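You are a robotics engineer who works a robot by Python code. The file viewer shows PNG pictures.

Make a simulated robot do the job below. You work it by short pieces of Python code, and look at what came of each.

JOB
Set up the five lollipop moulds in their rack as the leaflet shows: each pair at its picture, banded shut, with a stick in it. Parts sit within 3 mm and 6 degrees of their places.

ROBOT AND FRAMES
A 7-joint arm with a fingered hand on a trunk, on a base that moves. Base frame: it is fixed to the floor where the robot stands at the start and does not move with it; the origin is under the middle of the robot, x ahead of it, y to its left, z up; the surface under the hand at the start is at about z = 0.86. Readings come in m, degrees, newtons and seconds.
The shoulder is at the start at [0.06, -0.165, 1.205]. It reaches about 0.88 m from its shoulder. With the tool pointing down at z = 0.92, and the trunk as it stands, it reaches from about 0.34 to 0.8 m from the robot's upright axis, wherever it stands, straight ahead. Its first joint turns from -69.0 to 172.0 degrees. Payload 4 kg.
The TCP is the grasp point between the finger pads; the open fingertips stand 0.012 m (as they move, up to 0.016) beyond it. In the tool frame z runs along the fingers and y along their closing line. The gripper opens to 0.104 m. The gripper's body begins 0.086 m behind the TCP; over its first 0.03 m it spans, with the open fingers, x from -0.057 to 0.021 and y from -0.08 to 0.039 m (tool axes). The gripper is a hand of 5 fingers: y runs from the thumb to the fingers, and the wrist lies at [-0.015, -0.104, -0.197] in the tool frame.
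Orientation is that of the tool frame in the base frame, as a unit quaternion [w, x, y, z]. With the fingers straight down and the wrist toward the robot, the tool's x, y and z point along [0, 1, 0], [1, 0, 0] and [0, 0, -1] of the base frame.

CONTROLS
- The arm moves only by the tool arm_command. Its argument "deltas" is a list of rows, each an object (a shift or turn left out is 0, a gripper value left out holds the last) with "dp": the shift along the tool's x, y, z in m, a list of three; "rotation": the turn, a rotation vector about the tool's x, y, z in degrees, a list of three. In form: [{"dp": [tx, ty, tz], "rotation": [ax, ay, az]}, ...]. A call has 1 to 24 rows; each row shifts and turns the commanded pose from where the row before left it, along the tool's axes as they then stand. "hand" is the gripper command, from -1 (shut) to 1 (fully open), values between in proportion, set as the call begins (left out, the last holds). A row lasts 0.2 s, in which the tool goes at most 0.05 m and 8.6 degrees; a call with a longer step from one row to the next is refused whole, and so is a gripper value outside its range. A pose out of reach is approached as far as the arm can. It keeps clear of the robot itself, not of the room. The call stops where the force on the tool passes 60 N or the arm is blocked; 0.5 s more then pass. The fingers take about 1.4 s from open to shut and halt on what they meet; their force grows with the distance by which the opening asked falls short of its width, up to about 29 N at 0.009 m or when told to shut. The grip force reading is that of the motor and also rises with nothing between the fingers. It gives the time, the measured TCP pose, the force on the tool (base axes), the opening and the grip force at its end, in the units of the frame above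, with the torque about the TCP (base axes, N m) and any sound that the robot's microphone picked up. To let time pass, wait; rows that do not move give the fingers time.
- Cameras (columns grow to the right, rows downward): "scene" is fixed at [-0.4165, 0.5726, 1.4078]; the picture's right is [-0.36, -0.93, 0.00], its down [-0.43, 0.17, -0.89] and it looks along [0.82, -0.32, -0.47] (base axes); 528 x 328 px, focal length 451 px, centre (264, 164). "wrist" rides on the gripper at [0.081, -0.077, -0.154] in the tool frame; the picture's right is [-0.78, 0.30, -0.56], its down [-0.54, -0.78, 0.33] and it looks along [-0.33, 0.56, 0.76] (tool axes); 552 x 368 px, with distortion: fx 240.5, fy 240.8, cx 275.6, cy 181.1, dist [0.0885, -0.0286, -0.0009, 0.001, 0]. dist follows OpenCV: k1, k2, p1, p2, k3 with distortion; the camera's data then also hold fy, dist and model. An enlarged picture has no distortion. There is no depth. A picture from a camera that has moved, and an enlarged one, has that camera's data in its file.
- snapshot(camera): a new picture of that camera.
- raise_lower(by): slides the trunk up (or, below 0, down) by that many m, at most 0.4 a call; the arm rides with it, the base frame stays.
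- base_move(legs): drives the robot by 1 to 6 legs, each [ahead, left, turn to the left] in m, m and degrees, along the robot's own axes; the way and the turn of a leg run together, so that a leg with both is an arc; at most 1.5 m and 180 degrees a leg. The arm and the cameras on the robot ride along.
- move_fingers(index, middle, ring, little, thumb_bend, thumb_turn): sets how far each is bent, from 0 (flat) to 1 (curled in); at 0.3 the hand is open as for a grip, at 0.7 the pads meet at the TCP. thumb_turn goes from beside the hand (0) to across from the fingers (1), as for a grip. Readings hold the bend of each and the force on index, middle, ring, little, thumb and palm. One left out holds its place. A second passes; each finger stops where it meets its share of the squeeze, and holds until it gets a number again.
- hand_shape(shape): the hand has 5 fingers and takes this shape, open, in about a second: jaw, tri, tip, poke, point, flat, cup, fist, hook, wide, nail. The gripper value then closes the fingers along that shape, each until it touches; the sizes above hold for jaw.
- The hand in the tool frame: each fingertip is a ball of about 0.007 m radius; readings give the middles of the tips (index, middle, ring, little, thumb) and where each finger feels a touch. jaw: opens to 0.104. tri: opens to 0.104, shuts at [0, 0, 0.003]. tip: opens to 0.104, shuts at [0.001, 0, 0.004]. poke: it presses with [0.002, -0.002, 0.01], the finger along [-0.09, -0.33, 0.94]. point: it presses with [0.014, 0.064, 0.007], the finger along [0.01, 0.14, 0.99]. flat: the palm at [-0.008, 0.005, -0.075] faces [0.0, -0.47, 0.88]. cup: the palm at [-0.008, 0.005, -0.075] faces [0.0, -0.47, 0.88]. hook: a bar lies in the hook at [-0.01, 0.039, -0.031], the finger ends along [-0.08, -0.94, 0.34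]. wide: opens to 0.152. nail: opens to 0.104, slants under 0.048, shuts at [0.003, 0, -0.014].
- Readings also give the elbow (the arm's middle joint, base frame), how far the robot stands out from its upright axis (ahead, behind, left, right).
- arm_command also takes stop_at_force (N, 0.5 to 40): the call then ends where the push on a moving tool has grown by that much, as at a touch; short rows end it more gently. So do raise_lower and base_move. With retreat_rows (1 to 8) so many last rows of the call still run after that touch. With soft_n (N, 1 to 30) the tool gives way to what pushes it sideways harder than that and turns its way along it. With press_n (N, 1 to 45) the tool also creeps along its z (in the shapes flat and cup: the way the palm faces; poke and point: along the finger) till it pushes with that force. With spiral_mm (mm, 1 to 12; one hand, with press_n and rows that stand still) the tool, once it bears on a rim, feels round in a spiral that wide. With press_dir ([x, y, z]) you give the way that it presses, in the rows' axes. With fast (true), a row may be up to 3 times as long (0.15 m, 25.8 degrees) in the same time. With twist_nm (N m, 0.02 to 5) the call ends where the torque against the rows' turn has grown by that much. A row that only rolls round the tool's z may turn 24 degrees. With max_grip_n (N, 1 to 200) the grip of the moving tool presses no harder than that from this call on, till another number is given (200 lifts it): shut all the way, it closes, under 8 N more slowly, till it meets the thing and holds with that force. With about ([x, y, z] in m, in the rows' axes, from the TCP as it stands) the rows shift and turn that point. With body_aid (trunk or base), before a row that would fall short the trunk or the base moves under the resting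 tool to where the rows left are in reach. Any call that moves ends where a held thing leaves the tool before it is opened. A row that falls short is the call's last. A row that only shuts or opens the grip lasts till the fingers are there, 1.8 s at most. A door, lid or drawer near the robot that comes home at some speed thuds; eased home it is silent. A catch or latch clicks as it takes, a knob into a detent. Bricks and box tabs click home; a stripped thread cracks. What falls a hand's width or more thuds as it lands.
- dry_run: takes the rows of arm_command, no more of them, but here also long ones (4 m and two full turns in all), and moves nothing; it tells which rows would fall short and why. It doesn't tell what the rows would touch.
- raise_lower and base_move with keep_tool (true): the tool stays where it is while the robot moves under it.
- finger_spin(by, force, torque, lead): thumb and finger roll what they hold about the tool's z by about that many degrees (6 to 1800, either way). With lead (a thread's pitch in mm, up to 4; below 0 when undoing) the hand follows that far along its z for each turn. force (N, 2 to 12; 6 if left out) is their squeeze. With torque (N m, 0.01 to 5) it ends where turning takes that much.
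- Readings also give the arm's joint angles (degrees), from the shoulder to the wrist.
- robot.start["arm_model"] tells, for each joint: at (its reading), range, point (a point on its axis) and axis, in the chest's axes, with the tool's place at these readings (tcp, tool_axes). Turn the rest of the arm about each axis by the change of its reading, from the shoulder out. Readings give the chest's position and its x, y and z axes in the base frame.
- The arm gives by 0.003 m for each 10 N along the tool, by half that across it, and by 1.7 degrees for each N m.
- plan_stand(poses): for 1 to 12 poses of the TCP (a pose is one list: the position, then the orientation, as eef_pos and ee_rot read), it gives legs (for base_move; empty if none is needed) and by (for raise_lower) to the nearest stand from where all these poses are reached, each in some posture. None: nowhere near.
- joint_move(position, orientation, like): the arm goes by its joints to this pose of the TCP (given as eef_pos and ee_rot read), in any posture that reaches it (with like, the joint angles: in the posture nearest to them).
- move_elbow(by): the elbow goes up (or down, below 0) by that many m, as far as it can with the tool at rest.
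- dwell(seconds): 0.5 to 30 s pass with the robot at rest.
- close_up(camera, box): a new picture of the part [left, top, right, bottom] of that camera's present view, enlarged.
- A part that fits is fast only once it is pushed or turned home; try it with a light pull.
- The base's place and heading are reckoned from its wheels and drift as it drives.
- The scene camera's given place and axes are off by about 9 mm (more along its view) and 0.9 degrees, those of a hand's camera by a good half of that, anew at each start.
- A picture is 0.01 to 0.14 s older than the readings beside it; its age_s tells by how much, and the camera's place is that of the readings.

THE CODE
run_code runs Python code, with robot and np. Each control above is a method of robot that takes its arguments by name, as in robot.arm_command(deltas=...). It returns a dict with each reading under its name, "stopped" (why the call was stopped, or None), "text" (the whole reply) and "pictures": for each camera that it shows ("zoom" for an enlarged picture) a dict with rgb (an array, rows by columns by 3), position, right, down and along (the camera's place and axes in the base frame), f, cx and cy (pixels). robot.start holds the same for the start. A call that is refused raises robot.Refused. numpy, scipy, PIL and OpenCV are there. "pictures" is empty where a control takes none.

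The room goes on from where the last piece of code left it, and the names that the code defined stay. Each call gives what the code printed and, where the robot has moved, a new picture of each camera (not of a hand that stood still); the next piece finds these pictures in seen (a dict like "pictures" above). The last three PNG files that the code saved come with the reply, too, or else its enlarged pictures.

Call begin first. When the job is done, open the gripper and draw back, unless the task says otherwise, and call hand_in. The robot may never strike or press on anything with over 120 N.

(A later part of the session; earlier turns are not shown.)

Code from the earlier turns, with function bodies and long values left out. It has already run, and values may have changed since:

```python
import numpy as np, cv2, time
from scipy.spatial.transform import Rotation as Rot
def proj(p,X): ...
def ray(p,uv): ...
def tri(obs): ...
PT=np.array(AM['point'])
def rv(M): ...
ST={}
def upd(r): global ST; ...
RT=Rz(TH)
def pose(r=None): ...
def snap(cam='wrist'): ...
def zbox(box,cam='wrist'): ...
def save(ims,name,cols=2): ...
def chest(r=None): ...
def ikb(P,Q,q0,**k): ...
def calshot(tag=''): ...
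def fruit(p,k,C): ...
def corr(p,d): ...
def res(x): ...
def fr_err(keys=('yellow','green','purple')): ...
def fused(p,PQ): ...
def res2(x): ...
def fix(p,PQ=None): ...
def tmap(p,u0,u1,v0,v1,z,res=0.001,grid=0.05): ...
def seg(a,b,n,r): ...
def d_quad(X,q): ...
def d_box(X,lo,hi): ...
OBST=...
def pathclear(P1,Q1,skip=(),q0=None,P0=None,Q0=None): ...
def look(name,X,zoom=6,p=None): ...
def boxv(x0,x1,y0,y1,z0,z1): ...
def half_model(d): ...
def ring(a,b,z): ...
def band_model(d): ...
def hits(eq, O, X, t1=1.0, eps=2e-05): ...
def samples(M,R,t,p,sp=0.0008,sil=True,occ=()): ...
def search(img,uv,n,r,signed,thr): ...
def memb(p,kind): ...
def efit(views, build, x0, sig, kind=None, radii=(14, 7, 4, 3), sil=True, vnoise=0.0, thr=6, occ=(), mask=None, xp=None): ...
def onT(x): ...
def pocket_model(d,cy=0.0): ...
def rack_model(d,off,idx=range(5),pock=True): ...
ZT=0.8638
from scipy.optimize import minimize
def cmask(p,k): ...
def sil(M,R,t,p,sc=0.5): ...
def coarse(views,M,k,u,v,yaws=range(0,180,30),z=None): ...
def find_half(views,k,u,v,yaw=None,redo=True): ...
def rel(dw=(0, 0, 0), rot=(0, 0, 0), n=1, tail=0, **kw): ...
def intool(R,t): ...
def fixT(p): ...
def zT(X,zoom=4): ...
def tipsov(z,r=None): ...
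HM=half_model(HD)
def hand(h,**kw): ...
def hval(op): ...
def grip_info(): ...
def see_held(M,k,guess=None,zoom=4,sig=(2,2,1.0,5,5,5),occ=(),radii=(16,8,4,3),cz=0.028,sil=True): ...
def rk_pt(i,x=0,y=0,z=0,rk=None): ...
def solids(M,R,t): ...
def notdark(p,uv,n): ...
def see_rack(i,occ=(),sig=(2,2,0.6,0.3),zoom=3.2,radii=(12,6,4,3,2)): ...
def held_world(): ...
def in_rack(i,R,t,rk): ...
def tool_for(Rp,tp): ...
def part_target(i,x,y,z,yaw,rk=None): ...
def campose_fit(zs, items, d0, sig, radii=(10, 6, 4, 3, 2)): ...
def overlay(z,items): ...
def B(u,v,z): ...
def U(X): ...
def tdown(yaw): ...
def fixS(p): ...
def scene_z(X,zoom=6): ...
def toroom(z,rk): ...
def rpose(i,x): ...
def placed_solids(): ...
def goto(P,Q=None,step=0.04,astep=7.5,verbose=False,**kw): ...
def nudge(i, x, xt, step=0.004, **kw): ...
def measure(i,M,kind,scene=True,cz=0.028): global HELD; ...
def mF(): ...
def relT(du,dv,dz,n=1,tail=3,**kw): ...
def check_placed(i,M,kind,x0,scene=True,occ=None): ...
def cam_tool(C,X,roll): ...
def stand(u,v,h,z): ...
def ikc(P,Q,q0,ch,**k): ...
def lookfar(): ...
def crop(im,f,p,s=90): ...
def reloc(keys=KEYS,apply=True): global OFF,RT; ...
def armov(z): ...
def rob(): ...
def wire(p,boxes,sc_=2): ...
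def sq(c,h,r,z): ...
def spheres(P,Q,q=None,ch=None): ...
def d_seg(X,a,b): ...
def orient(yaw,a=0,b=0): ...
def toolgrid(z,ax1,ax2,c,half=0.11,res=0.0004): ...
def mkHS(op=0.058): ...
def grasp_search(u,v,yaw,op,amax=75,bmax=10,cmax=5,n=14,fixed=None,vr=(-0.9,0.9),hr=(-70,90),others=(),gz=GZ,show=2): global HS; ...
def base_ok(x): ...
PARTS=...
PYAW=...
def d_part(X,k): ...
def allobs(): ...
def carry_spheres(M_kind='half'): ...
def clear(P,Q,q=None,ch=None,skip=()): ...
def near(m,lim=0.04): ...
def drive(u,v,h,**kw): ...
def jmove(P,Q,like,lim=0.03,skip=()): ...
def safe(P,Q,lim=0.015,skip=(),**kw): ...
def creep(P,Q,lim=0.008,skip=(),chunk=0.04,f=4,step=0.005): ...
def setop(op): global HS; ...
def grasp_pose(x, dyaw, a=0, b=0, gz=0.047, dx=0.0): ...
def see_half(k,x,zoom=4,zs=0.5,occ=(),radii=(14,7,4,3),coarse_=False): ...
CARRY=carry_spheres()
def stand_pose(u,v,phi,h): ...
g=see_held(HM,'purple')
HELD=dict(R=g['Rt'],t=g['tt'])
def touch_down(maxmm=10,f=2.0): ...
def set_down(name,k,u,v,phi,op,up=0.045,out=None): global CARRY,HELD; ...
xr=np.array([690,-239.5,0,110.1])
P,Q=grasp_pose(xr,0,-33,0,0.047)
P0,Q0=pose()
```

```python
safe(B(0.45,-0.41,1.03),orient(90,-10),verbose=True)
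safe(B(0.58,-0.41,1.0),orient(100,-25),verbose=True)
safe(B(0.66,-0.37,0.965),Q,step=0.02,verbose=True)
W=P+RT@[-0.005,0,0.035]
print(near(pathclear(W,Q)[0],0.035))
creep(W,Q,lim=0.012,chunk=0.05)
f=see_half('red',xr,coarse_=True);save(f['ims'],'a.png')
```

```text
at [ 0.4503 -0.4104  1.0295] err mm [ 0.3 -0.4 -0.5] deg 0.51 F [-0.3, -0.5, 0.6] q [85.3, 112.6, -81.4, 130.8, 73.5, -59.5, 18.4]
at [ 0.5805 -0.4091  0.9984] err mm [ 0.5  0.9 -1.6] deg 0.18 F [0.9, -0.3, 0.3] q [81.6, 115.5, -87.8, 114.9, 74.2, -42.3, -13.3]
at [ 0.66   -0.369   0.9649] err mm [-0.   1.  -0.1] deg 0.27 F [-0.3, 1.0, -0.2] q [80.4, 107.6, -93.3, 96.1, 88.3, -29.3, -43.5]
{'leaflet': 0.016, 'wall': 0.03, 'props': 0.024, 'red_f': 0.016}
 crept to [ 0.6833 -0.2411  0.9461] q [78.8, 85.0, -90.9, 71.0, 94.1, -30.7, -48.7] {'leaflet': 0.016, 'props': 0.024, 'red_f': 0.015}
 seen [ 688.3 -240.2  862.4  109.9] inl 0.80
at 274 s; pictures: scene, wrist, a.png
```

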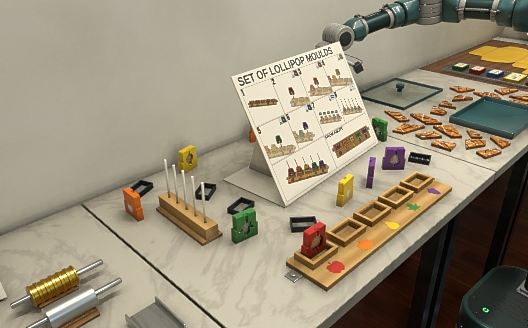

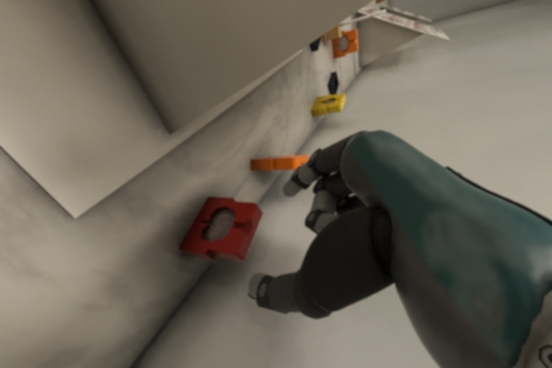

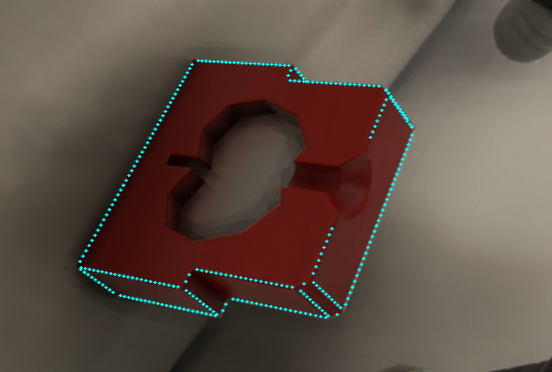

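```python
def grasp_pose(x,dyaw,a=0,b=0,gz=0.047,dx=0.0):
    R,t=onT([x[0],x[1],x[2] if x[2]>0 else ZT*1000,x[3]]);Q=orient(x[3]+dyaw,a,b);return t+R@[dx,0,gz]-Q@[0,0,0.003],Q
def settle_grasp(name,k,x,dyaw,a=0,b=0,gz=0.047,zs=1.2,lim=0.008,tol=0.9):
    P,Q=grasp_pose(x,dyaw,a,b,gz);creep(P,Q,skip=(name,),chunk=0.03,lim=lim)
    for it in range(3):
        f=see_half(k,x,zs=zs);x=f['x'].copy();P2,Q2=grasp_pose(x,dyaw,a,b,gz);e=pose()[1].T@(P2-pose()[0])*1000;print(' err tool mm',e.round(1))
        if f['inl']<0.6: save(f['ims'],'a.png');raise RuntimeError('poor fit')
        if np.linalg.norm(e*[1,0.7,0.6])<tol or it==2: break
        goto(P2,Q2,stop_at_force=3)
    return f
def close_on(name,k,f,pre,force=13):
    global HELD,CARRY
    R0,t0=intool(f['R'],f['t'])
    hand(hval(pre));hand(-1,max_grip_n=force);grip_info();print(' touch',ST.get('touch'))
    g=see_held(HM,k,(R0,t0));HELD=dict(R=g['Rt'],t=g['tt']);save(f['ims']+g['ims'],'a.png')
    if ST['grasp_force']<force*0.6: raise RuntimeError('no grip')
    PARTS.pop(name,None);CARRY=carry_spheres();return g
f=see_half('red',f['x'],zs=1.5)
f=settle_grasp('red_f','red',f['x'],0,-33)
g=close_on('red_f','red',f,0.053)
```

```text
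seen [ 688.7 -239.8  861.8  110.2] inl 0.92
 crept to [ 0.688  -0.2396  0.9107] q [73.4, 82.7, -92.0, 67.9, 98.7, -24.2, -52.0] {'leaflet': 0.029, 'wall': 0.025, 'props': 0.022}
 seen [ 689.6 -240.1  862.3  110.2] inl 0.94
 err tool mm [-0.3 -1.  -1.1]
 seen [ 688.9 -240.4  862.2  110. ] inl 0.94
 err tool mm [ 0.2 -0.3 -0.2]
 open 0.041 grip 12.9 ff [11.7, 0.1, 0.0, 0.1, 11.9, 0.1] tips [[-0.1, 26.9, 3.3], [-8.8, -3.9, -52.0], [0.4, -28.8, 2.9]] F [0.4, 0.4, 0.5]
 touch [[-0.0005, 0.0227, 0.0035], None, None, None, [0.0001, -0.0227, 0.0036]]
 held: change [ 0.69 -0.11 -0.06  0.13 -0.41  0.15] sd [0.17 0.17 0.24 0.29 0.25 0.19] foot in tool [26.3 -0.4 42.3] inl 0.85
at 280 s; pictures: scene, wrist, a.png
```

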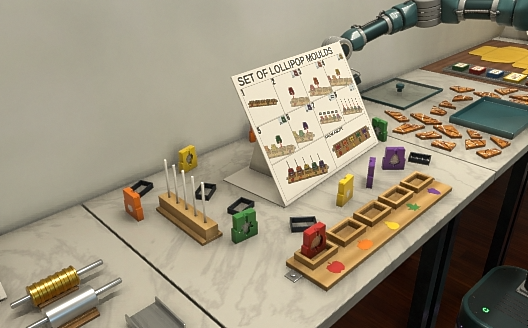

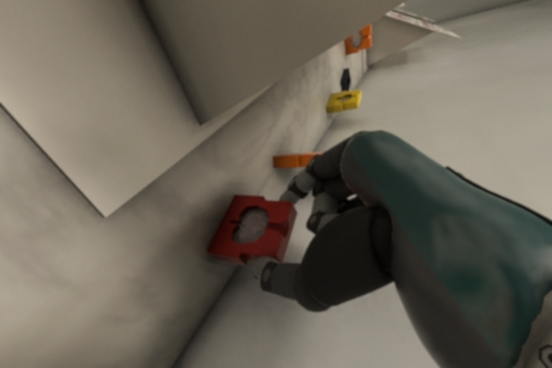

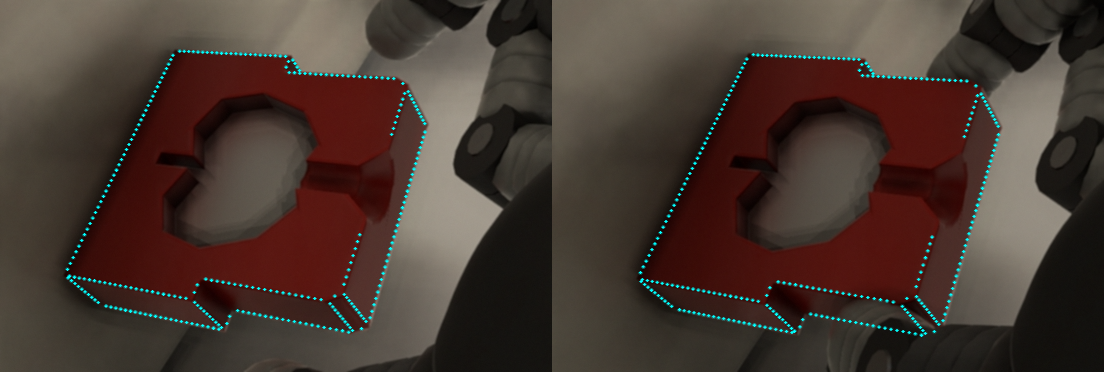

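```python
rel([0,0,0.015],n=4);grip_info()
g=see_held(HM,'red');HELD=dict(R=g['Rt'],t=g['tt']);CARRY=carry_spheres()
P,Q=pose()
creep(B(0.665,-0.37,0.945),Q,skip=('~table','~foot'),chunk=0.06,step=0.008)
safe(B(0.62,-0.39,1.01),Q,step=0.02)
def tryseq(seq,skip=()):
    P0,Q0=pose();q=ST['joint angles']
    for P,Q in seq:
        m,ok,q=pathclear(P,Q,skip,q,P0,Q0);print(U(P).round(3),ok,q.round(0),near(m,0.03));P0,Q0=P,Q
seq=[(B(0.52,-0.39,1.03),orient(105,-25)),(B(0.3,-0.3,1.05),orient(110,-10)),stand_pose(0.21,-0.325,180,0.09),stand_pose(0.21,-0.325,180,0.005)]
tryseq(seq)
```

```text
open 0.0407 grip 13.3 ff [11.9, 0.0, 0.0, 0.1, 12.0, 0.1] tips [[-0.1, 26.9, 3.3], [-8.5, -2.2, -59.3], [0.4, -28.8, 2.9]] F [-0.1, 0.4, -1.6]
 held: change [ 0.22 -0.15  0.07  0.09  0.05 -0.35] sd [0.17 0.16 0.24 0.29 0.24 0.19] foot in tool [26.6 -0.8 42.3] inl 0.85
 crept to [ 0.6658 -0.3691  0.9447] q [70.3, 106.1, -90.7, 93.9, 93.3, -22.0, -46.4] {}
[ 0.52 -0.39  1.03] True [ 71. 113. -74. 122.  75. -45.  -7.] {'leaflet': 0.017}
[ 0.3  -0.3   1.05] True [ 74.  81. -64. 127.  71. -70.  22.] {'leaflet': 0.022}
[ 0.209 -0.326  1.004] True [ 66.  84. -69. 130.  98. -42. -63.] {}
[ 0.209 -0.326  0.919] True [ 57.  81. -77. 126.  90. -31. -67.] {'table': 0.004}
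at 290 s; pictures: scene, wrist, 598_zoom.png
```

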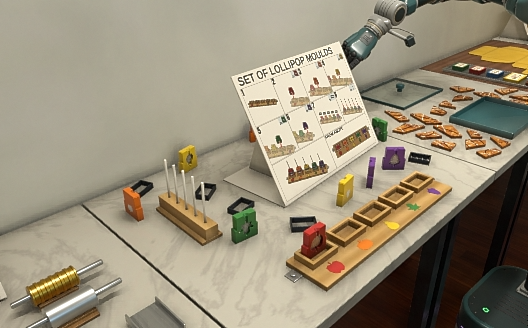

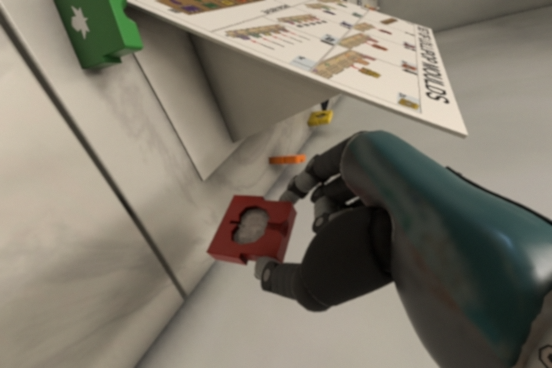

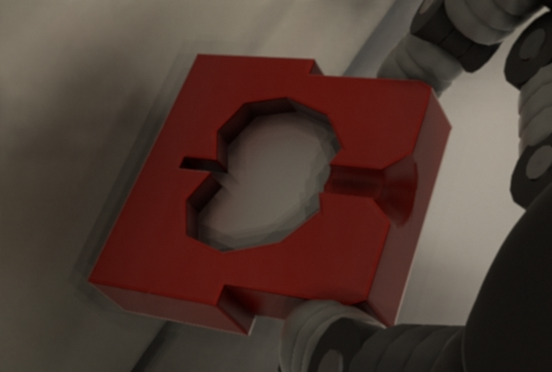

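```python
seq=[(B(0.57,-0.42,1.03),orient(100,-20)),(B(0.44,-0.41,1.04),orient(95,-8)),(B(0.29,-0.3,1.05),orient(105,-8)),stand_pose(0.21,-0.325,180,0.09)]
tryseq(seq)
for P,Q in seq: safe(P,Q,step=0.025,astep=5,lim=0.025)
f=set_down('red_s','red',0.21,-0.325,180,0.064)
```

```text
[ 0.57 -0.42  1.03] True [ 71. 117. -75. 114.  88. -44. -17.] {}
[ 0.44 -0.41  1.04] True [ 70. 114. -68. 129.  83. -53.  12.] {}
[ 0.29 -0.3   1.05] True [ 71.  79. -60. 127.  69. -73.  30.] {}
[ 0.209 -0.326  1.004] True [ 62.  83. -66. 130.  98. -43. -63.] {}
 held: change [ 0.05  0.26  0.55 -0.42 -0.44  0.29] sd [0.17 0.17 0.25 0.29 0.25 0.19] foot in tool [26.3 -0.1 43.1] inl 0.89
STOPPED stopped in row 7: the force on the tool changed by as much as was asked; the commanded pose now lies on the row's line, as far along as the tool got
 touch: dF [ 0.55  0.32 -0.8 ] foot z 862.8 tilt [0.  0.3]
Traceback (most recent call last):
  File "code66", line 5, in <module>
    f=set_down('red_s','red',0.21,-0.325,180,0.064)
  File "code61", line 13, in set_down
    if dF[2]<0.8: raise RuntimeError('no touch')
                  ^^^^^^^^^^^^^^^^^^^^^^^^^^^^^^
RuntimeError: no touch
at 305 s; pictures: scene, wrist, 618_zoom.png
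```

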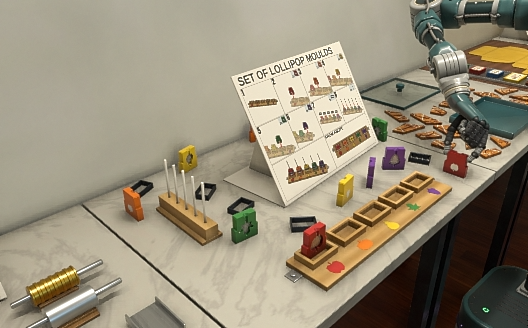

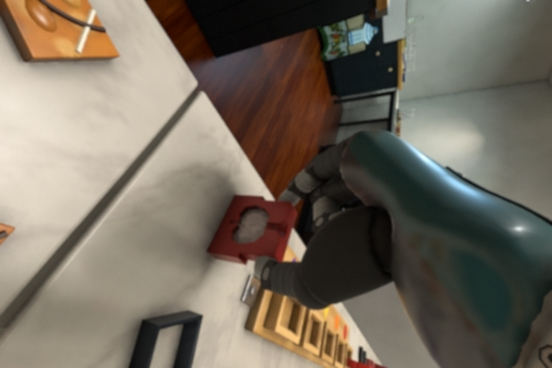

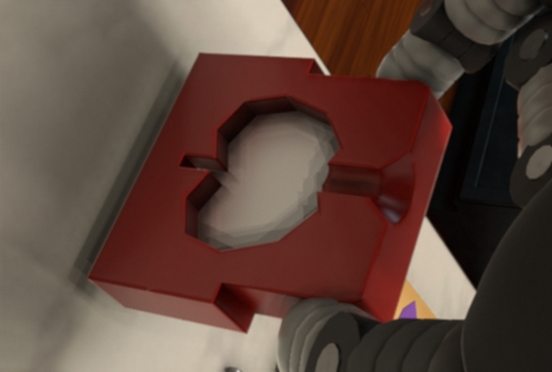

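```python
print(ST['text'][:300])
def meanF(t=0.5):
    r=upd(robot.dwell(seconds=t));return np.array(r.get('mean force',r['ft_force']))@RT
print(meanF(),meanF())
for i in range(3):
    relT(0,0,-0.6)
    if mF()[2]>1.5: break
```

```text
time_s: 305.4
eef_pos: [0.3284, -0.2228, 0.9133]
ee_rot: [-0.157, 0.794, -0.542, -0.227]
ft_force: [0.0, 0.4, -1.3]
mean force: [0.5, 0.11, -0.84]
torque: [0.0, -0.02, 0.0]
opening: 0.039
grasp_force: 13.1
shape: tip
bend: [0.54, 1.0, 1.0, 1.0, 0.55, 1.0]
finger forces: [11.9, 0.0, 0.1, 0.0, 11.9, 0
[-0.1436 -0.0948 -0.8   ] [-0.1078  0.2771 -0.77  ]
  moved (0, 0, -0.6) F(table) [-0.37 -0.05  0.24] ff [12.0, 0.0, 0.1, 0.0, 12.0, 0.0]
  moved (0, 0, -0.6) F(table) [-0.13 -0.19  2.49] ff [11.9, 0.0, 0.0, 0.0, 12.4, 0.0]
at 308 s; pictures: scene, wrist
```

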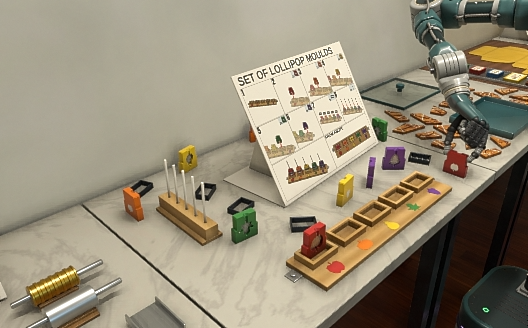

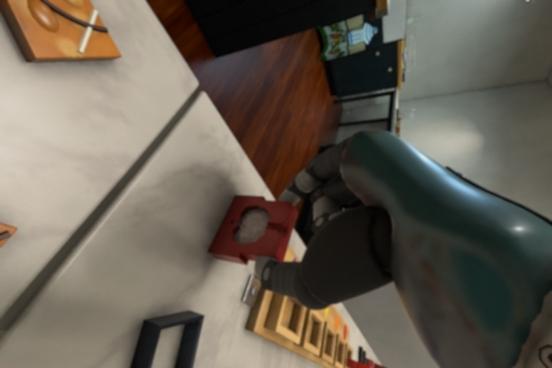

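```python
def touch_down(maxmm=10,f=2.0,want=1.0):
    F0=meanF();r=rel([0,0,-maxmm/1000],n=int(np.ceil(maxmm/1.2)),stop_at_force=f);F=meanF()
    for i in range(6):
        if F[2]>want: break
        rel([0,0,-0.0005],tail=3);F=mF()
    R,t=held_world();print(' touch: F0',F0.round(2),'F',F.round(2),'foot z %.1f'%(U(t)[2]*1000),'tilt',np.degrees((RT.T@R)[:2,2]).round(1));return F
def let_go(name,k,op,up=0.045,out=None):
    global CARRY
    R,t=held_world();x=np.r_[U(t)*1000,np.degrees(np.arctan2(*(RT.T@R)[[1,0],0]))]
    hand(hval(max(ST['opening']+0.014,op-0.01)));setop(op);CARRY=None
    PARTS[name]=(x[0]/1000,x[1]/1000);PYAW[name]=x[3]
    rel([0,0,up] if out is None else out,n=6)
    f=see_half(k,x,zs=1.0);PARTS[name]=(f['x'][0]/1000,f['x'][1]/1000);PYAW[name]=f['x'][3];save(f['ims'],'a.png');return f
def set_down(name,k,u,v,phi,op,up=0.045,out=None):
    global HELD
    safe(*stand_pose(u,v,phi,0.007),skip=('~table','~foot'),lim=0.01,step=0.015)
    g=see_held(HM,k);HELD=dict(R=g['Rt'],t=g['tt'])
    goto(*stand_pose(u,v,phi,0.004))
    F=touch_down(9)
    if F[2]<0.8: raise RuntimeError('no touch')
    return let_go(name,k,op,up,out)
f=let_go('red_s','red',0.064)
HS=mkHS(0.028)
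xo=np.array([689.5,-112.5,0,-110.7]);ch=chest();res_=[]
R,t=onT([xo[0],xo[1],ZT*1000,xo[3]]);nrm=R[:,1]
q0=np.array([60,60,-70,30,130,-30,-140.])
for a in range(-40,-75,-5):
  for b in range(0,22,3):
    for c in range(-15,7,3):
        Q=orient(159.3+c,a,b);P=t+[0,0,0.046]-Q@[0,0,0.003];q,ok=ikb(P,Q,q0,it=25)
        if not ok: continue
        m=clear(P,Q,q,skip=('orange_f',));yl=R.T@Q[:,1]
        res_.append((min(m.values()),a,b,c,np.degrees(np.arcsin(yl[0])),np.degrees(np.arcsin(yl[2])),q,m))
for lim in [5,8,11,14,18]:
    o=max([r for r in res_ if np.hypot(r[4],r[5])<lim],key=lambda r:r[0]);print(lim,o[1:4],np.round(o[4:6],1),o[6].round(0),near(o[7],0.035))
```

```text
seen [ 210.7 -323.9  861.1  180.3] inl 0.98
Traceback (most recent call last):
  File "code68", line 36, in <module>
    o=max([r for r in res_ if np.hypot(r[4],r[5])<lim],key=lambda r:r[0]);print(lim,o[1:4],np.round(o[4:6],1),o[6].round(0),near(o[7],0.035))
ValueError: max() iterable argument is empty
at 312 s; pictures: scene, wrist, a.png
```

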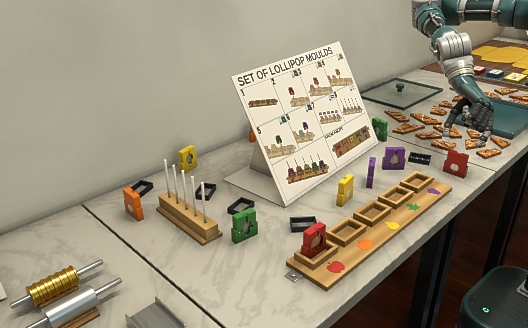

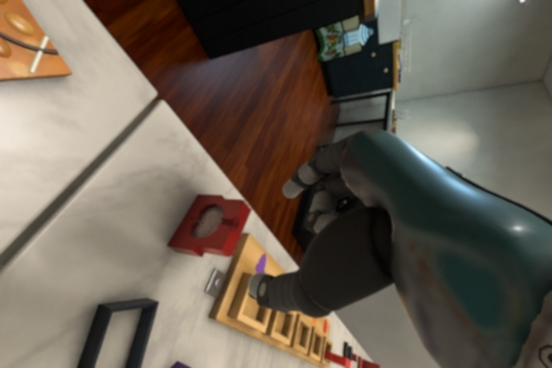

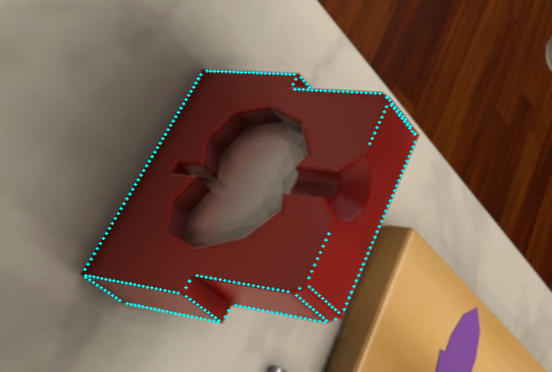

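```python
ZT=0.8628
c0_,C0_=chest()
for dz,du,dv in [(0,0,0),(-0.07,0,0),(-0.07,0.02,0.015),(-0.12,0.02,0.015)]:
    ch=(c0_+RT@[du,dv,dz],C0_);res_=[]
    for a in range(-40,-80,-5):
      for b in range(0,22,2):
        for c in range(-15,7,3):
            Q=orient(159.3+c,a,b);yl=R.T@Q[:,1]
            if np.degrees(np.arccos(abs(yl[1])))>20: continue
            P=t+[0,0,0.046]-Q@[0,0,0.003];W=P+Q@[-0.015,-0.104,-0.197]
            if np.linalg.norm(W-(ch[0]+ch[1]@PT[1]))>0.658 or U(W)[0]>0.69: continue
            q,ok=ikc(P,Q,q0,ch,it=25)
            if not ok: continue
            m=clear(P,Q,q,ch,skip=('orange_f',))
            res_.append((min(m.values()),a,b,c,np.degrees(np.arcsin(yl[0])),np.degrees(np.arcsin(yl[2])),q,m))
    print(dz,du,dv,len(res_))
    for lim in [5,8,11,14,18]:
        l=[r for r in res_ if np.hypot(r[4],r[5])<lim]
        if l: o=max(l,key=lambda r:r[0]);print('  ',lim,o[1:4],np.round(o[4:6],1),o[6].round(0),near(o[7],0.035))
```

```text
code69:10: RuntimeWarning: invalid value encountered in arccos
  if np.degrees(np.arccos(abs(yl[1])))>20: continue
0 0 0 93
   14 (-65, 14, 0) [-12.7  -5.9] [  56.   55.  -53.   21.  146.  -43. -166.] {'wall': 0.014, 'table': 0.023, 'foot': 0.029}
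   18 (-60, 6, -12) [-17.2  -3. ] [  58.   57.  -57.   25.  144.  -39. -153.] {'leaflet': 0.033, 'wall': 0.02, 'foot': 0.034}
-0.07 0 0 203
   8 (-75, 8, 0) [-7.7 -2.1] [  51.   57.  -28.   27.  135.  -50. -170.] {'wall': -0.003, 'props': 0.032, 'table': -0.013, 'foot': 0.03}
   11 (-70, 8, -3) [-10.5  -2.7] [  56.   62.  -51.   33.  148.  -42. -163.] {'wall': 0.005, 'props': 0.034, 'table': 0.004, 'foot': 0.023}
   14 (-65, 14, 0) [-12.7  -5.9] [  60.   64.  -58.   37.  141.  -39. -152.] {'wall': 0.014, 'table': 0.023, 'foot': 0.029}
   18 (-60, 6, -12) [-17.2  -3. ] [  64.   64.  -63.   38.  137.  -36. -139.] {'wall': 0.02, 'foot': 0.034}
-0.07 0.02 0.015 253
   8 (-75, 8, 0) [-7.7 -2.1] [  42.   66.  -38.   44.  152.  -40. -170.] {'wall': -0.003, 'props': 0.032, 'table': -0.013, 'foot': 0.03}
   11 (-70, 8, -3) [-10.5  -2.7] [  48.   69.  -51.   48.  153.  -34. -161.] {'wall': 0.005, 'props': 0.034, 'table': 0.004, 'foot': 0.023}
   14 (-65, 14, 0) [-12.7  -5.9] [  55.   70.  -59.   50.  143.  -31. -148.] {'wall': 0.014, 'table': 0.023, 'foot': 0.029}
   18 (-60, 6, -12) [-17.2  -3. ] [  60.   71.  -65.   51.  137.  -30. -133.] {'wall': 0.02, 'foot': 0.034}
-0.12 0.02 0.015 253
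   8 (-75, 8, 0) [-7.7 -2.1] [  50.   71.  -49.   49.  155.  -37. -165.] {'wall': -0.003, 'props': 0.032, 'table': -0.013, 'foot': 0.03}
   11 (-70, 8, -3) [-10.5  -2.7] [  55.   73.  -55.   52.  147.  -34. -153.] {'wall': 0.005, 'props': 0.034, 'table': 0.004, 'foot': 0.023}
   14 (-65, 14, 0) [-12.7  -5.9] [  63.   73.  -64.   54.  136.  -33. -139.] {'wall': 0.014, 'table': 0.023, 'foot': 0.029}
   18 (-60, 6, -12) [-17.2  -3. ] [  69.   73.  -69.   54.  130.  -32. -124.] {'wall': 0.02, 'foot': 0.034}
at 312 s; pictures: none, as the robot has not moved
```

```python
P0,Q0=pose();safe(np.r_[P0[:2],1.02],Q0)
setop(0.034)
for P,Q in [(B(0.29,-0.3,1.05),orient(105,-8)),(B(0.44,-0.41,1.05),orient(95,-8)),(B(0.58,-0.42,1.06),orient(100,-20))]: safe(P,Q,lim=0.025)
r=upd(robot.raise_lower(by=-0.07));print(U(r['eef_pos']),U(r['chest position']),r['joint angles'])
def o_pose(x,a=-62,b=9,c=-8,gz=0.046):
    R,t=onT([x[0],x[1],x[2] if x[2]>0 else ZT*1000,x[3]]);Q=orient(x[3]+270+c,a,b);yl=R.T@Q[:,1]
    # the thumb's tip is to land on the groove
    return t+R@[0.014*yl[0]/abs(yl[1])*0.8,0,gz]-Q@[0,0,0.003],Q
PO,QO=o_pose(xo);print(U(PO),np.degrees(np.arcsin(onT([0,0,0,xo[3]])[0].T@QO[:,1])))
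seq=[(B(0.65,-0.38,0.97),orient(120,-45)),(B(0.665,-0.30,0.945),QO),(PO+RT@[-0.012,-0.07,0.022],QO),(PO+RT@[-0.003,-0.01,0.03],QO)]
tryseq(seq);tryseq(seq+[(PO,QO)],skip=('orange_f',))
```

```text
[ 0.5805 -0.4215  0.991 ] [ 0.0175 -0.7552  1.1326] [68.7, 118.4, -69.3, 111.7, 93.6, -47.1, -21.8]
[ 0.689  -0.1116  0.9102] [-15.9167 -73.5067  -4.2117]
[ 0.65 -0.38  0.97] True [ 74. 115. -83. 103.  96. -26. -61.] {}
[ 0.665 -0.3    0.945] True [ 105.  105. -113.   86.  137.  -27. -133.] {}
[ 0.677 -0.182  0.932] True [  91.   82. -109.   64.  162.  -25. -149.] {'wall': 0.029, 'props': -0.001, 'orange_f': 0.026}
[ 0.686 -0.122  0.94 ] True [  85.   70. -101.   46.  162.  -31. -148.] {'wall': 0.019, 'props': -0.001, 'orange_f': 0.011}
[ 0.65 -0.38  0.97] True [ 74. 115. -83. 103.  96. -26. -61.] {}
[ 0.665 -0.3    0.945] True [ 105.  105. -113.   86.  137.  -27. -133.] {}
[ 0.677 -0.182  0.932] True [  91.   82. -109.   64.  162.  -25. -149.] {'wall': 0.029, 'props': -0.001}
[ 0.686 -0.122  0.94 ] True [  85.   70. -101.   46.  162.  -31. -148.] {'wall': 0.019, 'props': -0.001}
[ 0.689 -0.112  0.91 ] True [  76.   66.  -91.   38.  162.  -33. -152.] {'wall': 0.016}
at 321 s; pictures: scene, wrist
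```

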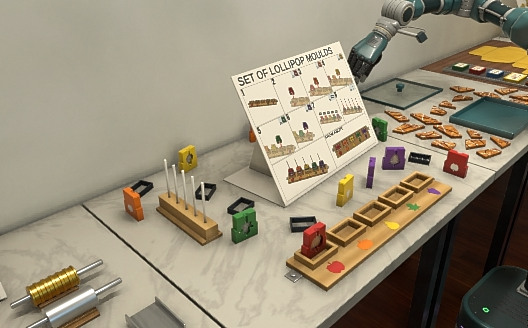

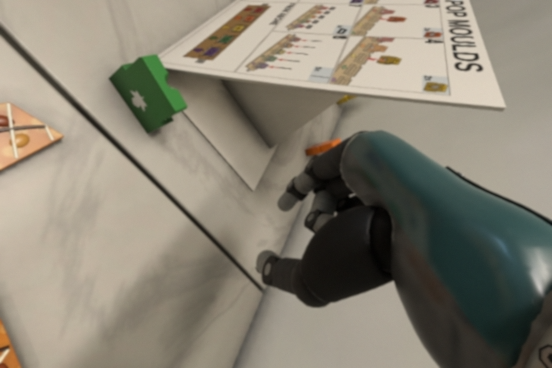

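```python
za=fix(zbox([215,70,365,200]))
safe(B(0.65,-0.36,0.97),orient(110,-33),lim=0.02,step=0.02)
pb=fix(snap());zb=fix(zbox([120,20,380,200]))
safe(B(0.67,-0.30,0.95),orient(110,-33),lim=0.015,step=0.02)
zc=fix(zbox([100,0,380,200]))
ims=[]
for z in(za,zb,zc):
    im=z['rgb'].copy();im=np.clip((im/255.)**0.7*255,0,255).astype(np.uint8)
    for a in proj(z,np.linspace(B(0.61,-0.228,0.866),B(0.565,-0.233,1.11),30)): cv2.circle(im,(int(a[0]),int(a[1])),1,(0,255,0),-1)
    ims.append(im)
save(ims,'a.png',3)
```

```text
at 324 s; pictures: scene, wrist, a.png
```

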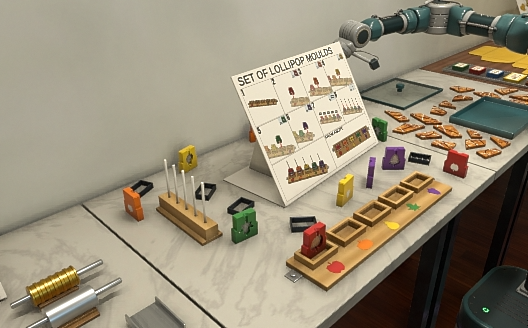

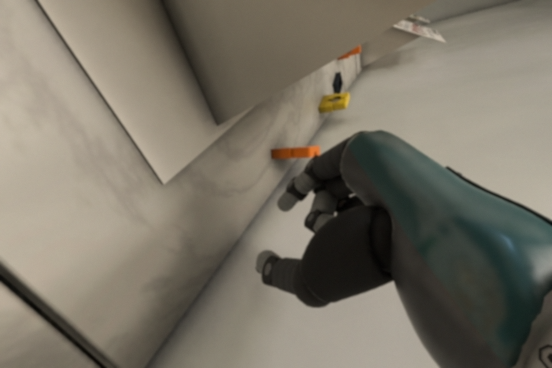

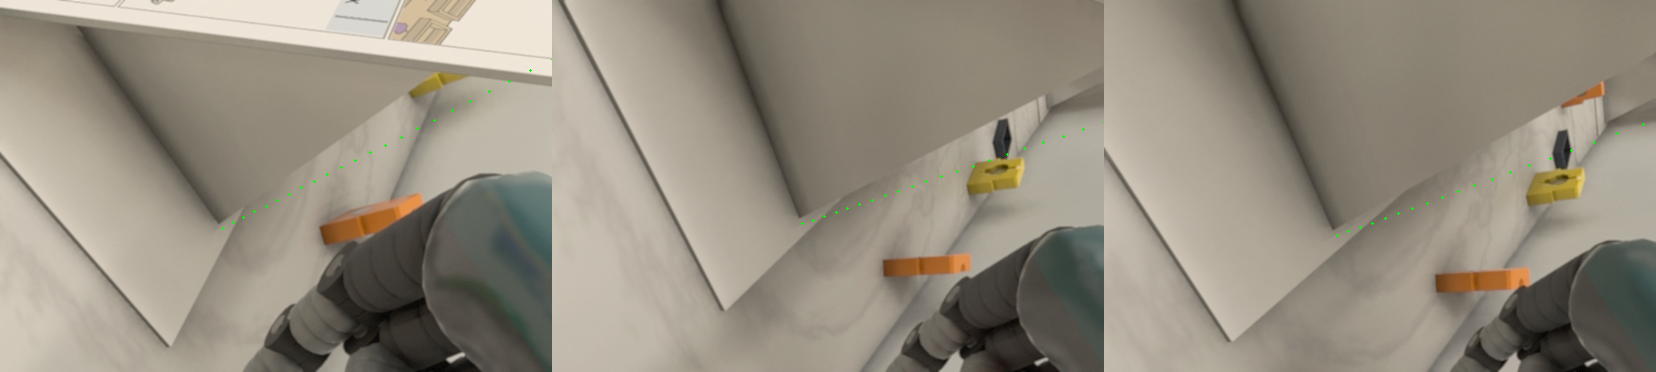

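```python
X,e=tri([(za,(219,224)),(zb,(247,218)),(zc,(229,230))]);F_=U(X);print(F_,e)
n_=np.array([-0.12,1,0.])
for z,uv in[(za,(430,80)),(zb,(493,96)),(zc,(466,105))]:
    d=ray(z,uv)@RT;o=U(z['position']);p_=o+d*((F_-o)@n_)/(d@n_);print(p_,(p_[0]-F_[0])/(p_[2]-F_[2]))
fo2=efit([zb,zc],lambda x:(HM,*onT(x)),[xo[0],xo[1],ZT*1000,xo[3]],[3,3,1,3],'orange',vnoise=0.0005,radii=(8,5,3));print(fo2['x'],fo2['inl'])
```

```text
[ 0.606  -0.2296  0.8659] [np.float64(0.00025082967403794096), np.float64(0.00037558078807118386), np.float64(0.00014462676528584546)]
[ 0.5665 -0.2343  1.0063] -0.2816966997474551
[ 0.564  -0.2346  1.0116] -0.2883291314805944
[ 0.5707 -0.2338  0.9939] -0.2759301632068
[ 690.8491 -110.6111  862.6651 -112.2366] 0.9686411149825784
at 324 s; pictures: none, as the robot has not moved
```

```python
OBST['props']=lambda X:np.minimum(d_seg(X,[0.581,0.021,0.866],[0.517,0.013,1.09]),d_seg(X,[0.606,-0.228,0.866],[0.542,-0.236,1.09]))-0.003
xo=np.array([690.5,-111.5,0,-111.0]);PARTS['orange_f']=(0.6905,-0.1115);PYAW['orange_f']=-111
PO,QO=o_pose(xo)
def opt_path(A,Bp,n=5,keys=('leaflet','wall','props','table','foot','orange_f'),target=0.022):
    ob=allobs();(P0,Q0),(P1,Q1)=A,Bp;w=rv(Q0.T@Q1)
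    base=[(P0+(P1-P0)*s,Q0@Rot.from_rotvec(w*s).as_matrix()) for s in np.linspace(0,1,n+2)[1:-1]]
    def way(y):
        y=y.reshape(n,6);return [A]+[(p+d[:3]*0.02,cv2.Rodrigues(d[3:]*0.15)[0]@q) for (p,q),d in zip(base,y)]+[Bp]
    def dist(y):
        W=way(y);S=[]
        for (p0,q0),(p1,q1) in zip(W[:-1],W[1:]):
            w=rv(q0.T@q1)
            for s in(0,0.33,0.67): S.append(spheres(p0+(p1-p0)*s,q0@cv2.Rodrigues(w*s)[0]))
        S=np.vstack(S);X=U(S[:,:3]);return np.concatenate([ob[k](X)-S[:,3] for k in keys])
    def cost(y):
        d=dist(y);Y=np.vstack([np.zeros(6),y.reshape(n,6),np.zeros(6)])
        return (np.maximum(target-d,0)**3).sum()*1e6+0.02*(np.diff(Y,axis=0)**2).sum()
    s=minimize(cost,np.zeros(6*n),method='L-BFGS-B',options=dict(maxiter=150));print('min clearance',dist(s.x).min().round(4));return way(s.x)
HS=mkHS(0.034)
hover=(PO+RT@[-0.002,-0.004,0.026],QO)
WAY=opt_path(pose(),hover)
tryseq(WAY[1:]);tryseq(WAY[1:]+[(PO,QO)],skip=('orange_f',))
```

```text
min clearance 0.0203
[ 0.672 -0.269  0.953] True [ 68.  94. -72.  82.  94. -35. -54.] {}
[ 0.673 -0.238  0.956] True [ 68.  90. -72.  77.  99. -32. -67.] {'props': 0.027}
[ 0.675 -0.207  0.96 ] True [ 68.  86. -72.  72. 108. -30. -82.] {'leaflet': 0.026, 'props': 0.024}
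[ 0.676 -0.175  0.963] True [  67.   81.  -69.   65.  119.  -30. -101.] {'leaflet': 0.023, 'props': 0.024}
[ 0.676 -0.144  0.968] True [  67.   76.  -66.   57.  125.  -32. -116.] {'leaflet': 0.022, 'props': 0.029}
[ 0.688 -0.115  0.936] True [  64.   67.  -61.   42.  132.  -36. -136.] {'leaflet': 0.023, 'wall': 0.017, 'orange_f': 0.012}
[ 0.672 -0.269  0.953] True [ 68.  94. -72.  82.  94. -35. -54.] {}
[ 0.673 -0.238  0.956] True [ 68.  90. -72.  77.  99. -32. -67.] {'props': 0.027}
[ 0.675 -0.207  0.96 ] True [ 68.  86. -72.  72. 108. -30. -82.] {'leaflet': 0.026, 'props': 0.024}
[ 0.676 -0.175  0.963] True [  67.   81.  -69.   65.  119.  -30. -101.] {'leaflet': 0.023, 'props': 0.024}
[ 0.676 -0.144  0.968] True [  67.   76.  -66.   57.  125.  -32. -116.] {'leaflet': 0.022, 'props': 0.029}
[ 0.688 -0.115  0.936] True [  64.   67.  -61.   42.  132.  -36. -136.] {'leaflet': 0.023, 'wall': 0.017}
[ 0.69  -0.111  0.91 ] True [  62.   64.  -59.   37.  134.  -37. -142.] {'wall': 0.015}
at 324 s; pictures: none, as the robot has not moved
```

```python
for P,Q in WAY[1:]: creep(P,Q,lim=0.009,chunk=0.035)
f=see_half('orange',xo,zs=1.2,coarse_=False);save(f['ims'],'a.png')
```

```text
crept to [ 0.6712 -0.2691  0.9536] q [67.4, 94.3, -71.6, 82.8, 92.6, -34.2, -52.6] {}
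 crept to [ 0.6734 -0.2386  0.9566] q [67.5, 90.7, -71.4, 78.2, 99.4, -31.2, -66.0] {'props': 0.028}
 crept to [ 0.6757 -0.2065  0.9603] q [67.0, 86.5, -70.3, 72.5, 107.9, -29.5, -81.9] {'leaflet': 0.027, 'props': 0.026}
 crept to [ 0.6754 -0.1759  0.9622] q [65.6, 82.0, -67.5, 66.3, 117.6, -29.4, -99.2] {'leaflet': 0.023, 'props': 0.029}
 crept to [ 0.6761 -0.1417  0.967 ] q [64.5, 76.3, -63.0, 58.5, 123.2, -31.8, -114.9] {'leaflet': 0.022}
 crept to [ 0.6889 -0.1133  0.9348] q [66.2, 68.2, -64.4, 44.3, 133.2, -35.4, -135.6] {'wall': 0.016, 'orange_f': 0.011}
 seen [ 691.  -110.3  860.8 -110.6] inl 0.57
at 337 s; pictures: scene, wrist, a.png
```

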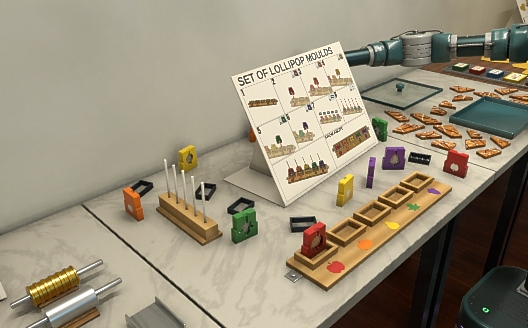

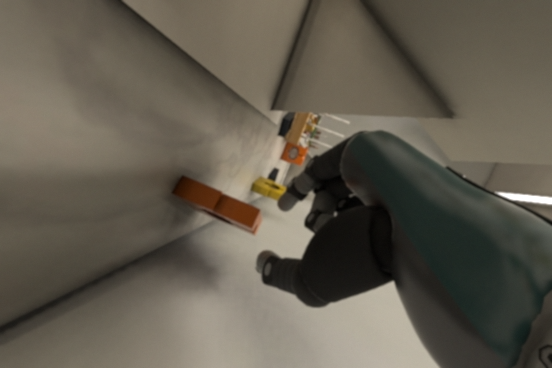

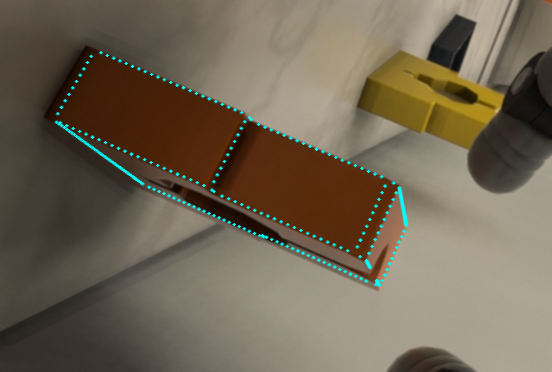

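```python
z=f['z']
for kind,x0 in [('orange',[690,-114,860,-110.6]),(None,[689,-116,860,-110.6])]:
    f2=efit([z],lambda x:(HM,*onT(x)),x0,[6,6,3,4],kind,radii=(24,14,7,4,3),sil=True,thr=3)
    print(f2['x'],f2['sd'],f2['inl'],f2['med'])
    save(f2['ims'],'a.png' if kind else 'b.png')
```

```text
[ 688.9704 -110.2739  859.3201 -105.7369] [0.0883 0.3368 0.1226 0.0802] 0.6115485564304461 1.0398219597949767
[ 690.0883 -114.2261  860.9277 -110.5053] [0.0698 0.2645 0.0898 0.0925] 0.7491289198606271 0.3880217632812758
at 337 s; pictures: a.png, b.png
```

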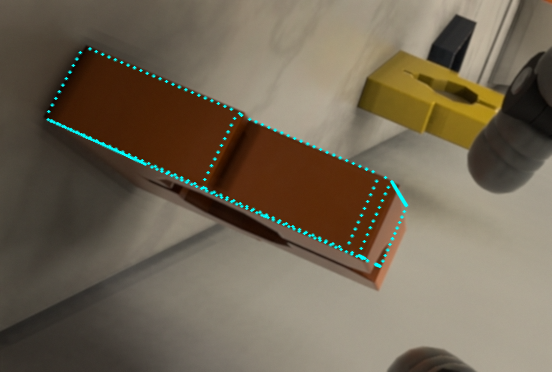

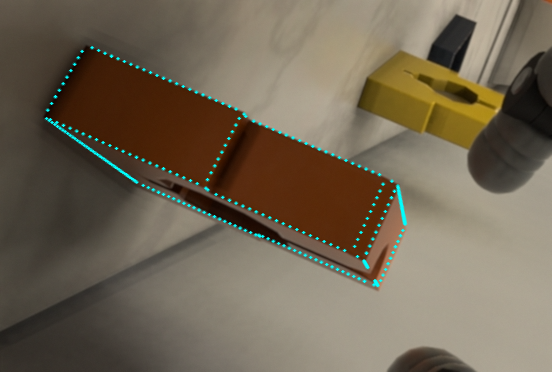

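```python
xo=np.array([690.3,-113,861.3,-110.6]);PARTS['orange_f']=(0.6903,-0.113);PYAW['orange_f']=-110.6
PO,QO=o_pose(xo)
print(near(pathclear(PO,QO)[0],0.03))
creep(PO,QO,skip=('orange_f',),chunk=0.015,lim=0.008,f=3)
z=zT(B(0.69,-0.113,0.894),3.5)
f=efit([z],lambda x:(HM,*onT(x)),xo,[2,2,1.5,2],None,radii=(8,5,3),thr=3);print(f['x'],f['inl'])
P2,Q2=o_pose(f['x']);print(pose()[1].T@(P2-pose()[0])*1000)
save(f['ims']+[tipsov(z)],'a.png');grip_info()
```

```text
{'wall': 0.015, 'table': 0.029, 'foot': 0.029, 'orange_f': 0.004}
 crept to [ 0.6899 -0.1111  0.9086] q [62.4, 65.8, -61.2, 40.7, 136.0, -35.6, -140.6] {'wall': 0.015, 'table': 0.029, 'foot': 0.029}
[ 689.6837 -114.6931  861.6754 -111.3906] 0.8
[ 0.8535 -0.9928 -2.4608]
 open 0.0361 grip 0.0 ff [0.0, 0.0, 0.1, 0.0, 0.0, 0.0] tips [[0.8, 24.0, 3.7], [-9.2, -4.3, -47.5], [-0.2, -24.6, 2.9]] F [-0.3, 0.0, -0.4]
at 340 s; pictures: scene, wrist, a.png
```

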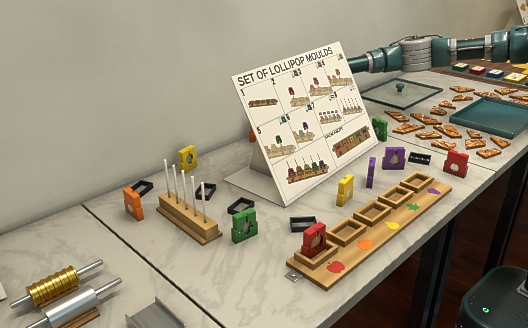

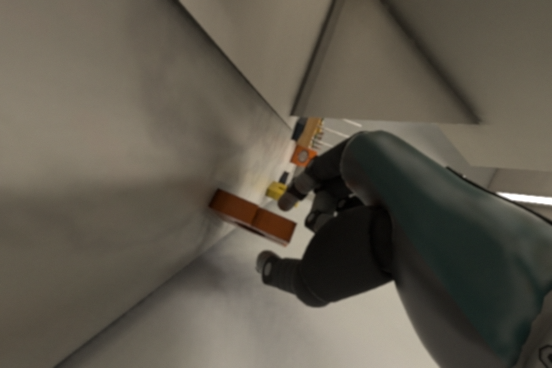

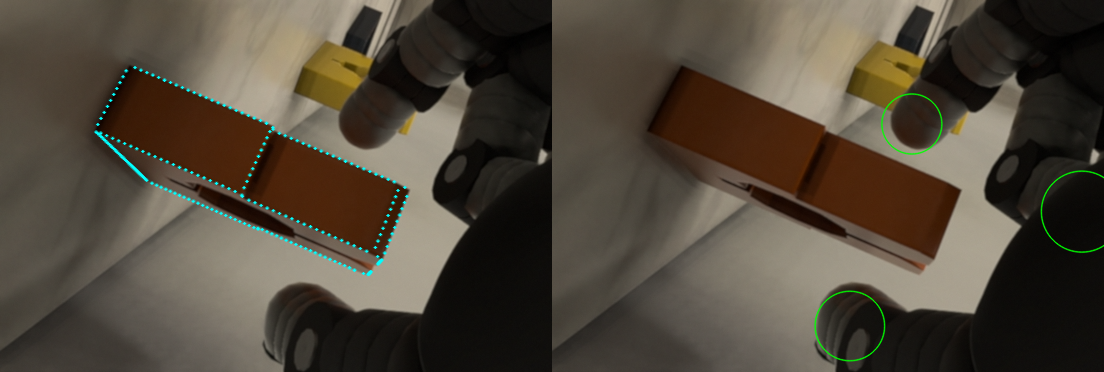

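```python
goto(P2,Q2,stop_at_force=3)
z=zT(B(0.69,-0.113,0.894),3.5)
f=efit([z],lambda x:(HM,*onT(x)),f['x'],[2,2,1.5,2],None,radii=(8,5,3),thr=3);print(f['x'],f['inl']);print(pose()[1].T@(o_pose(f['x'])[0]-pose()[0])*1000)
R0,t0=intool(f['R'],f['t'])
hand(hval(0.024));hand(-1,max_grip_n=6);grip_info();print(ST['touch'])
hand(-1,max_grip_n=14);grip_info();print(ST['touch'])
g=see_held(HM,None,(R0,t0),zoom=3.5,sig=(3,3,3,10,10,10),radii=(24,14,8,4,3));save([g['z']['rgb']]+g['ims'],'a.png')
```

```text
[ 688.7825 -114.3096  861.432  -111.221 ] 0.7739463601532567
[0.0702 0.3376 0.6324]
 open 0.0128 grip 6.3 ff [4.7, 0.1, 0.0, 0.1, 4.6, 0.1] tips [[0.9, 13.3, 4.4], [-8.7, -3.9, -50.3], [-0.1, -11.5, 3.8]] F [-0.2, -0.2, 0.8]
[[-0.0002, 0.0074, 0.0047], None, None, None, [0.0005, -0.0062, 0.0023]]
 open 0.0115 grip 13.3 ff [12.0, 0.0, 0.0, 0.0, 12.6, 0.0] tips [[0.4, 12.3, 4.1], [-8.6, -2.8, -56.9], [0.8, -9.5, 1.6]] F [-0.5, -0.2, -0.3]
[[0.0012, 0.0083, 0.0044], None, None, None, [0.0008, -0.006, 0.001]]
 held: change [ 2.32 -5.52 -0.96 -1.19  5.68  2.42] sd [0.24 0.29 0.55 0.25 0.66 0.98] foot in tool [46.4 -1.  17. ] inl 0.16
at 344 s; pictures: scene, wrist, a.png
```

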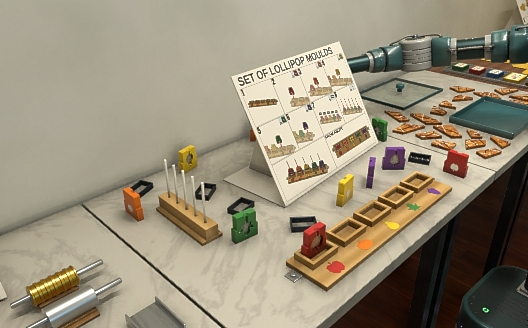

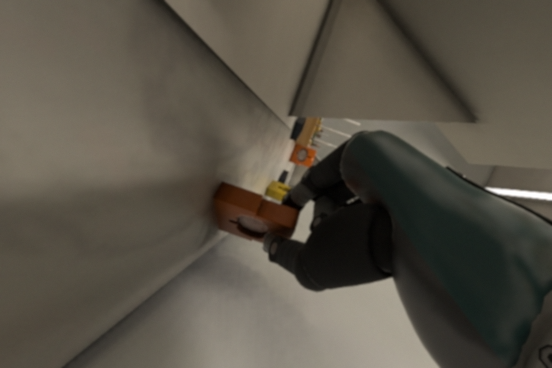

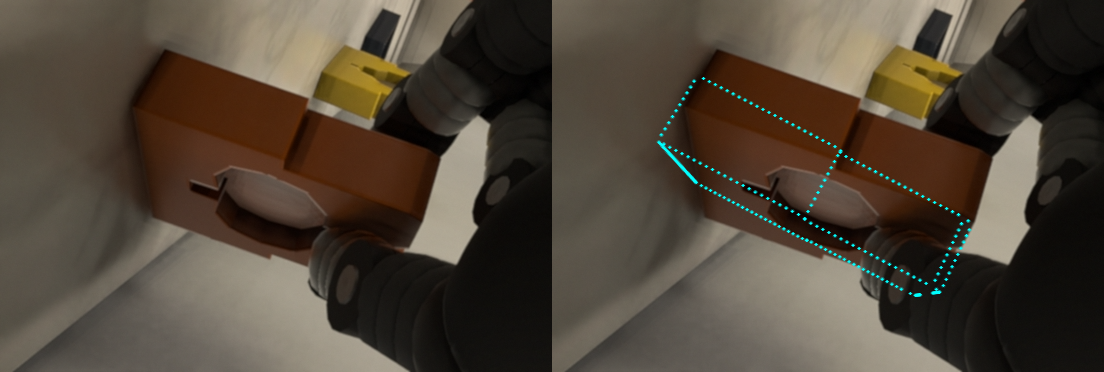

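```python
z=g['z'];best=None
for yw in(-125,-130,-135):
    f=efit([z],lambda x:(HM,*onT(x)),[689,-114,861.5,yw],[3,3,1.5,5],None,radii=(14,8,5,3),thr=3)
    if best is None or f['inl']>best['inl']: best=f
print(best['x'],best['inl'])
g=see_held(HM,None,intool(best['R'],best['t']),zoom=3.5,sig=(2,2,2,4,4,4),radii=(8,4,3));HELD=dict(R=g['Rt'],t=g['tt']);del PARTS['orange_f']
rel(RT@[-0.001,-0.002,0.012],n=4,stop_at_force=4);grip_info()
g2=see_held(HM,None,zoom=3.5,sig=(2,2,2,4,4,4),radii=(8,4,3));HELD=dict(R=g2['Rt'],t=g2['tt']);CARRY=carry_spheres()
save(g['ims']+g2['ims'],'a.png')
tryseq(WAY[::-1],skip=('~table','~foot'))
```

```text
[ 687.1814 -117.9773  862.155  -126.7331] 0.42748091603053434
 held: change [ 0.42  1.26 -1.09  1.39 -0.67 -2.87] sd [0.14 0.17 0.31 0.15 0.26 0.22] foot in tool [43.6 -0.2 17.9] inl 0.62
 open 0.0108 grip 14.2 ff [11.8, 0.0, 0.0, 0.1, 12.6, 0.0] tips [[0.4, 12.3, 4.1], [-8.0, -1.8, -59.1], [0.8, -9.5, 1.6]] F [0.1, 1.2, -1.2]
 held: change [-0.99  0.66  2.24  0.95  0.1  -0.37] sd [0.08 0.15 0.25 0.14 0.17 0.18] foot in tool [42.7 -0.1 20.1] inl 0.87
[ 0.688 -0.115  0.936] True [  66.   68.  -63.   44.  132.  -36. -135.] {'wall': 0.017}
[ 0.676 -0.144  0.968] True [  69.   76.  -69.   58.  125.  -32. -116.] {'leaflet': 0.023, 'wall': 0.017}
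[ 0.676 -0.175  0.963] True [  71.   82.  -73.   66.  119.  -30. -100.] {'leaflet': 0.022, 'props': 0.029}
[ 0.675 -0.207  0.96 ] True [ 73.  87. -75.  72. 108. -30. -82.] {'leaflet': 0.023, 'props': 0.024}
[ 0.673 -0.238  0.956] True [ 73.  90. -76.  78.  99. -33. -66.] {'leaflet': 0.026, 'props': 0.024}
[ 0.672 -0.269  0.953] True [ 73.  94. -76.  82.  93. -36. -54.] {'props': 0.027}
[ 0.671 -0.301  0.95 ] True [ 73.  97. -75.  85.  90. -40. -44.] {}
at 345 s; pictures: scene, wrist, a.png
```

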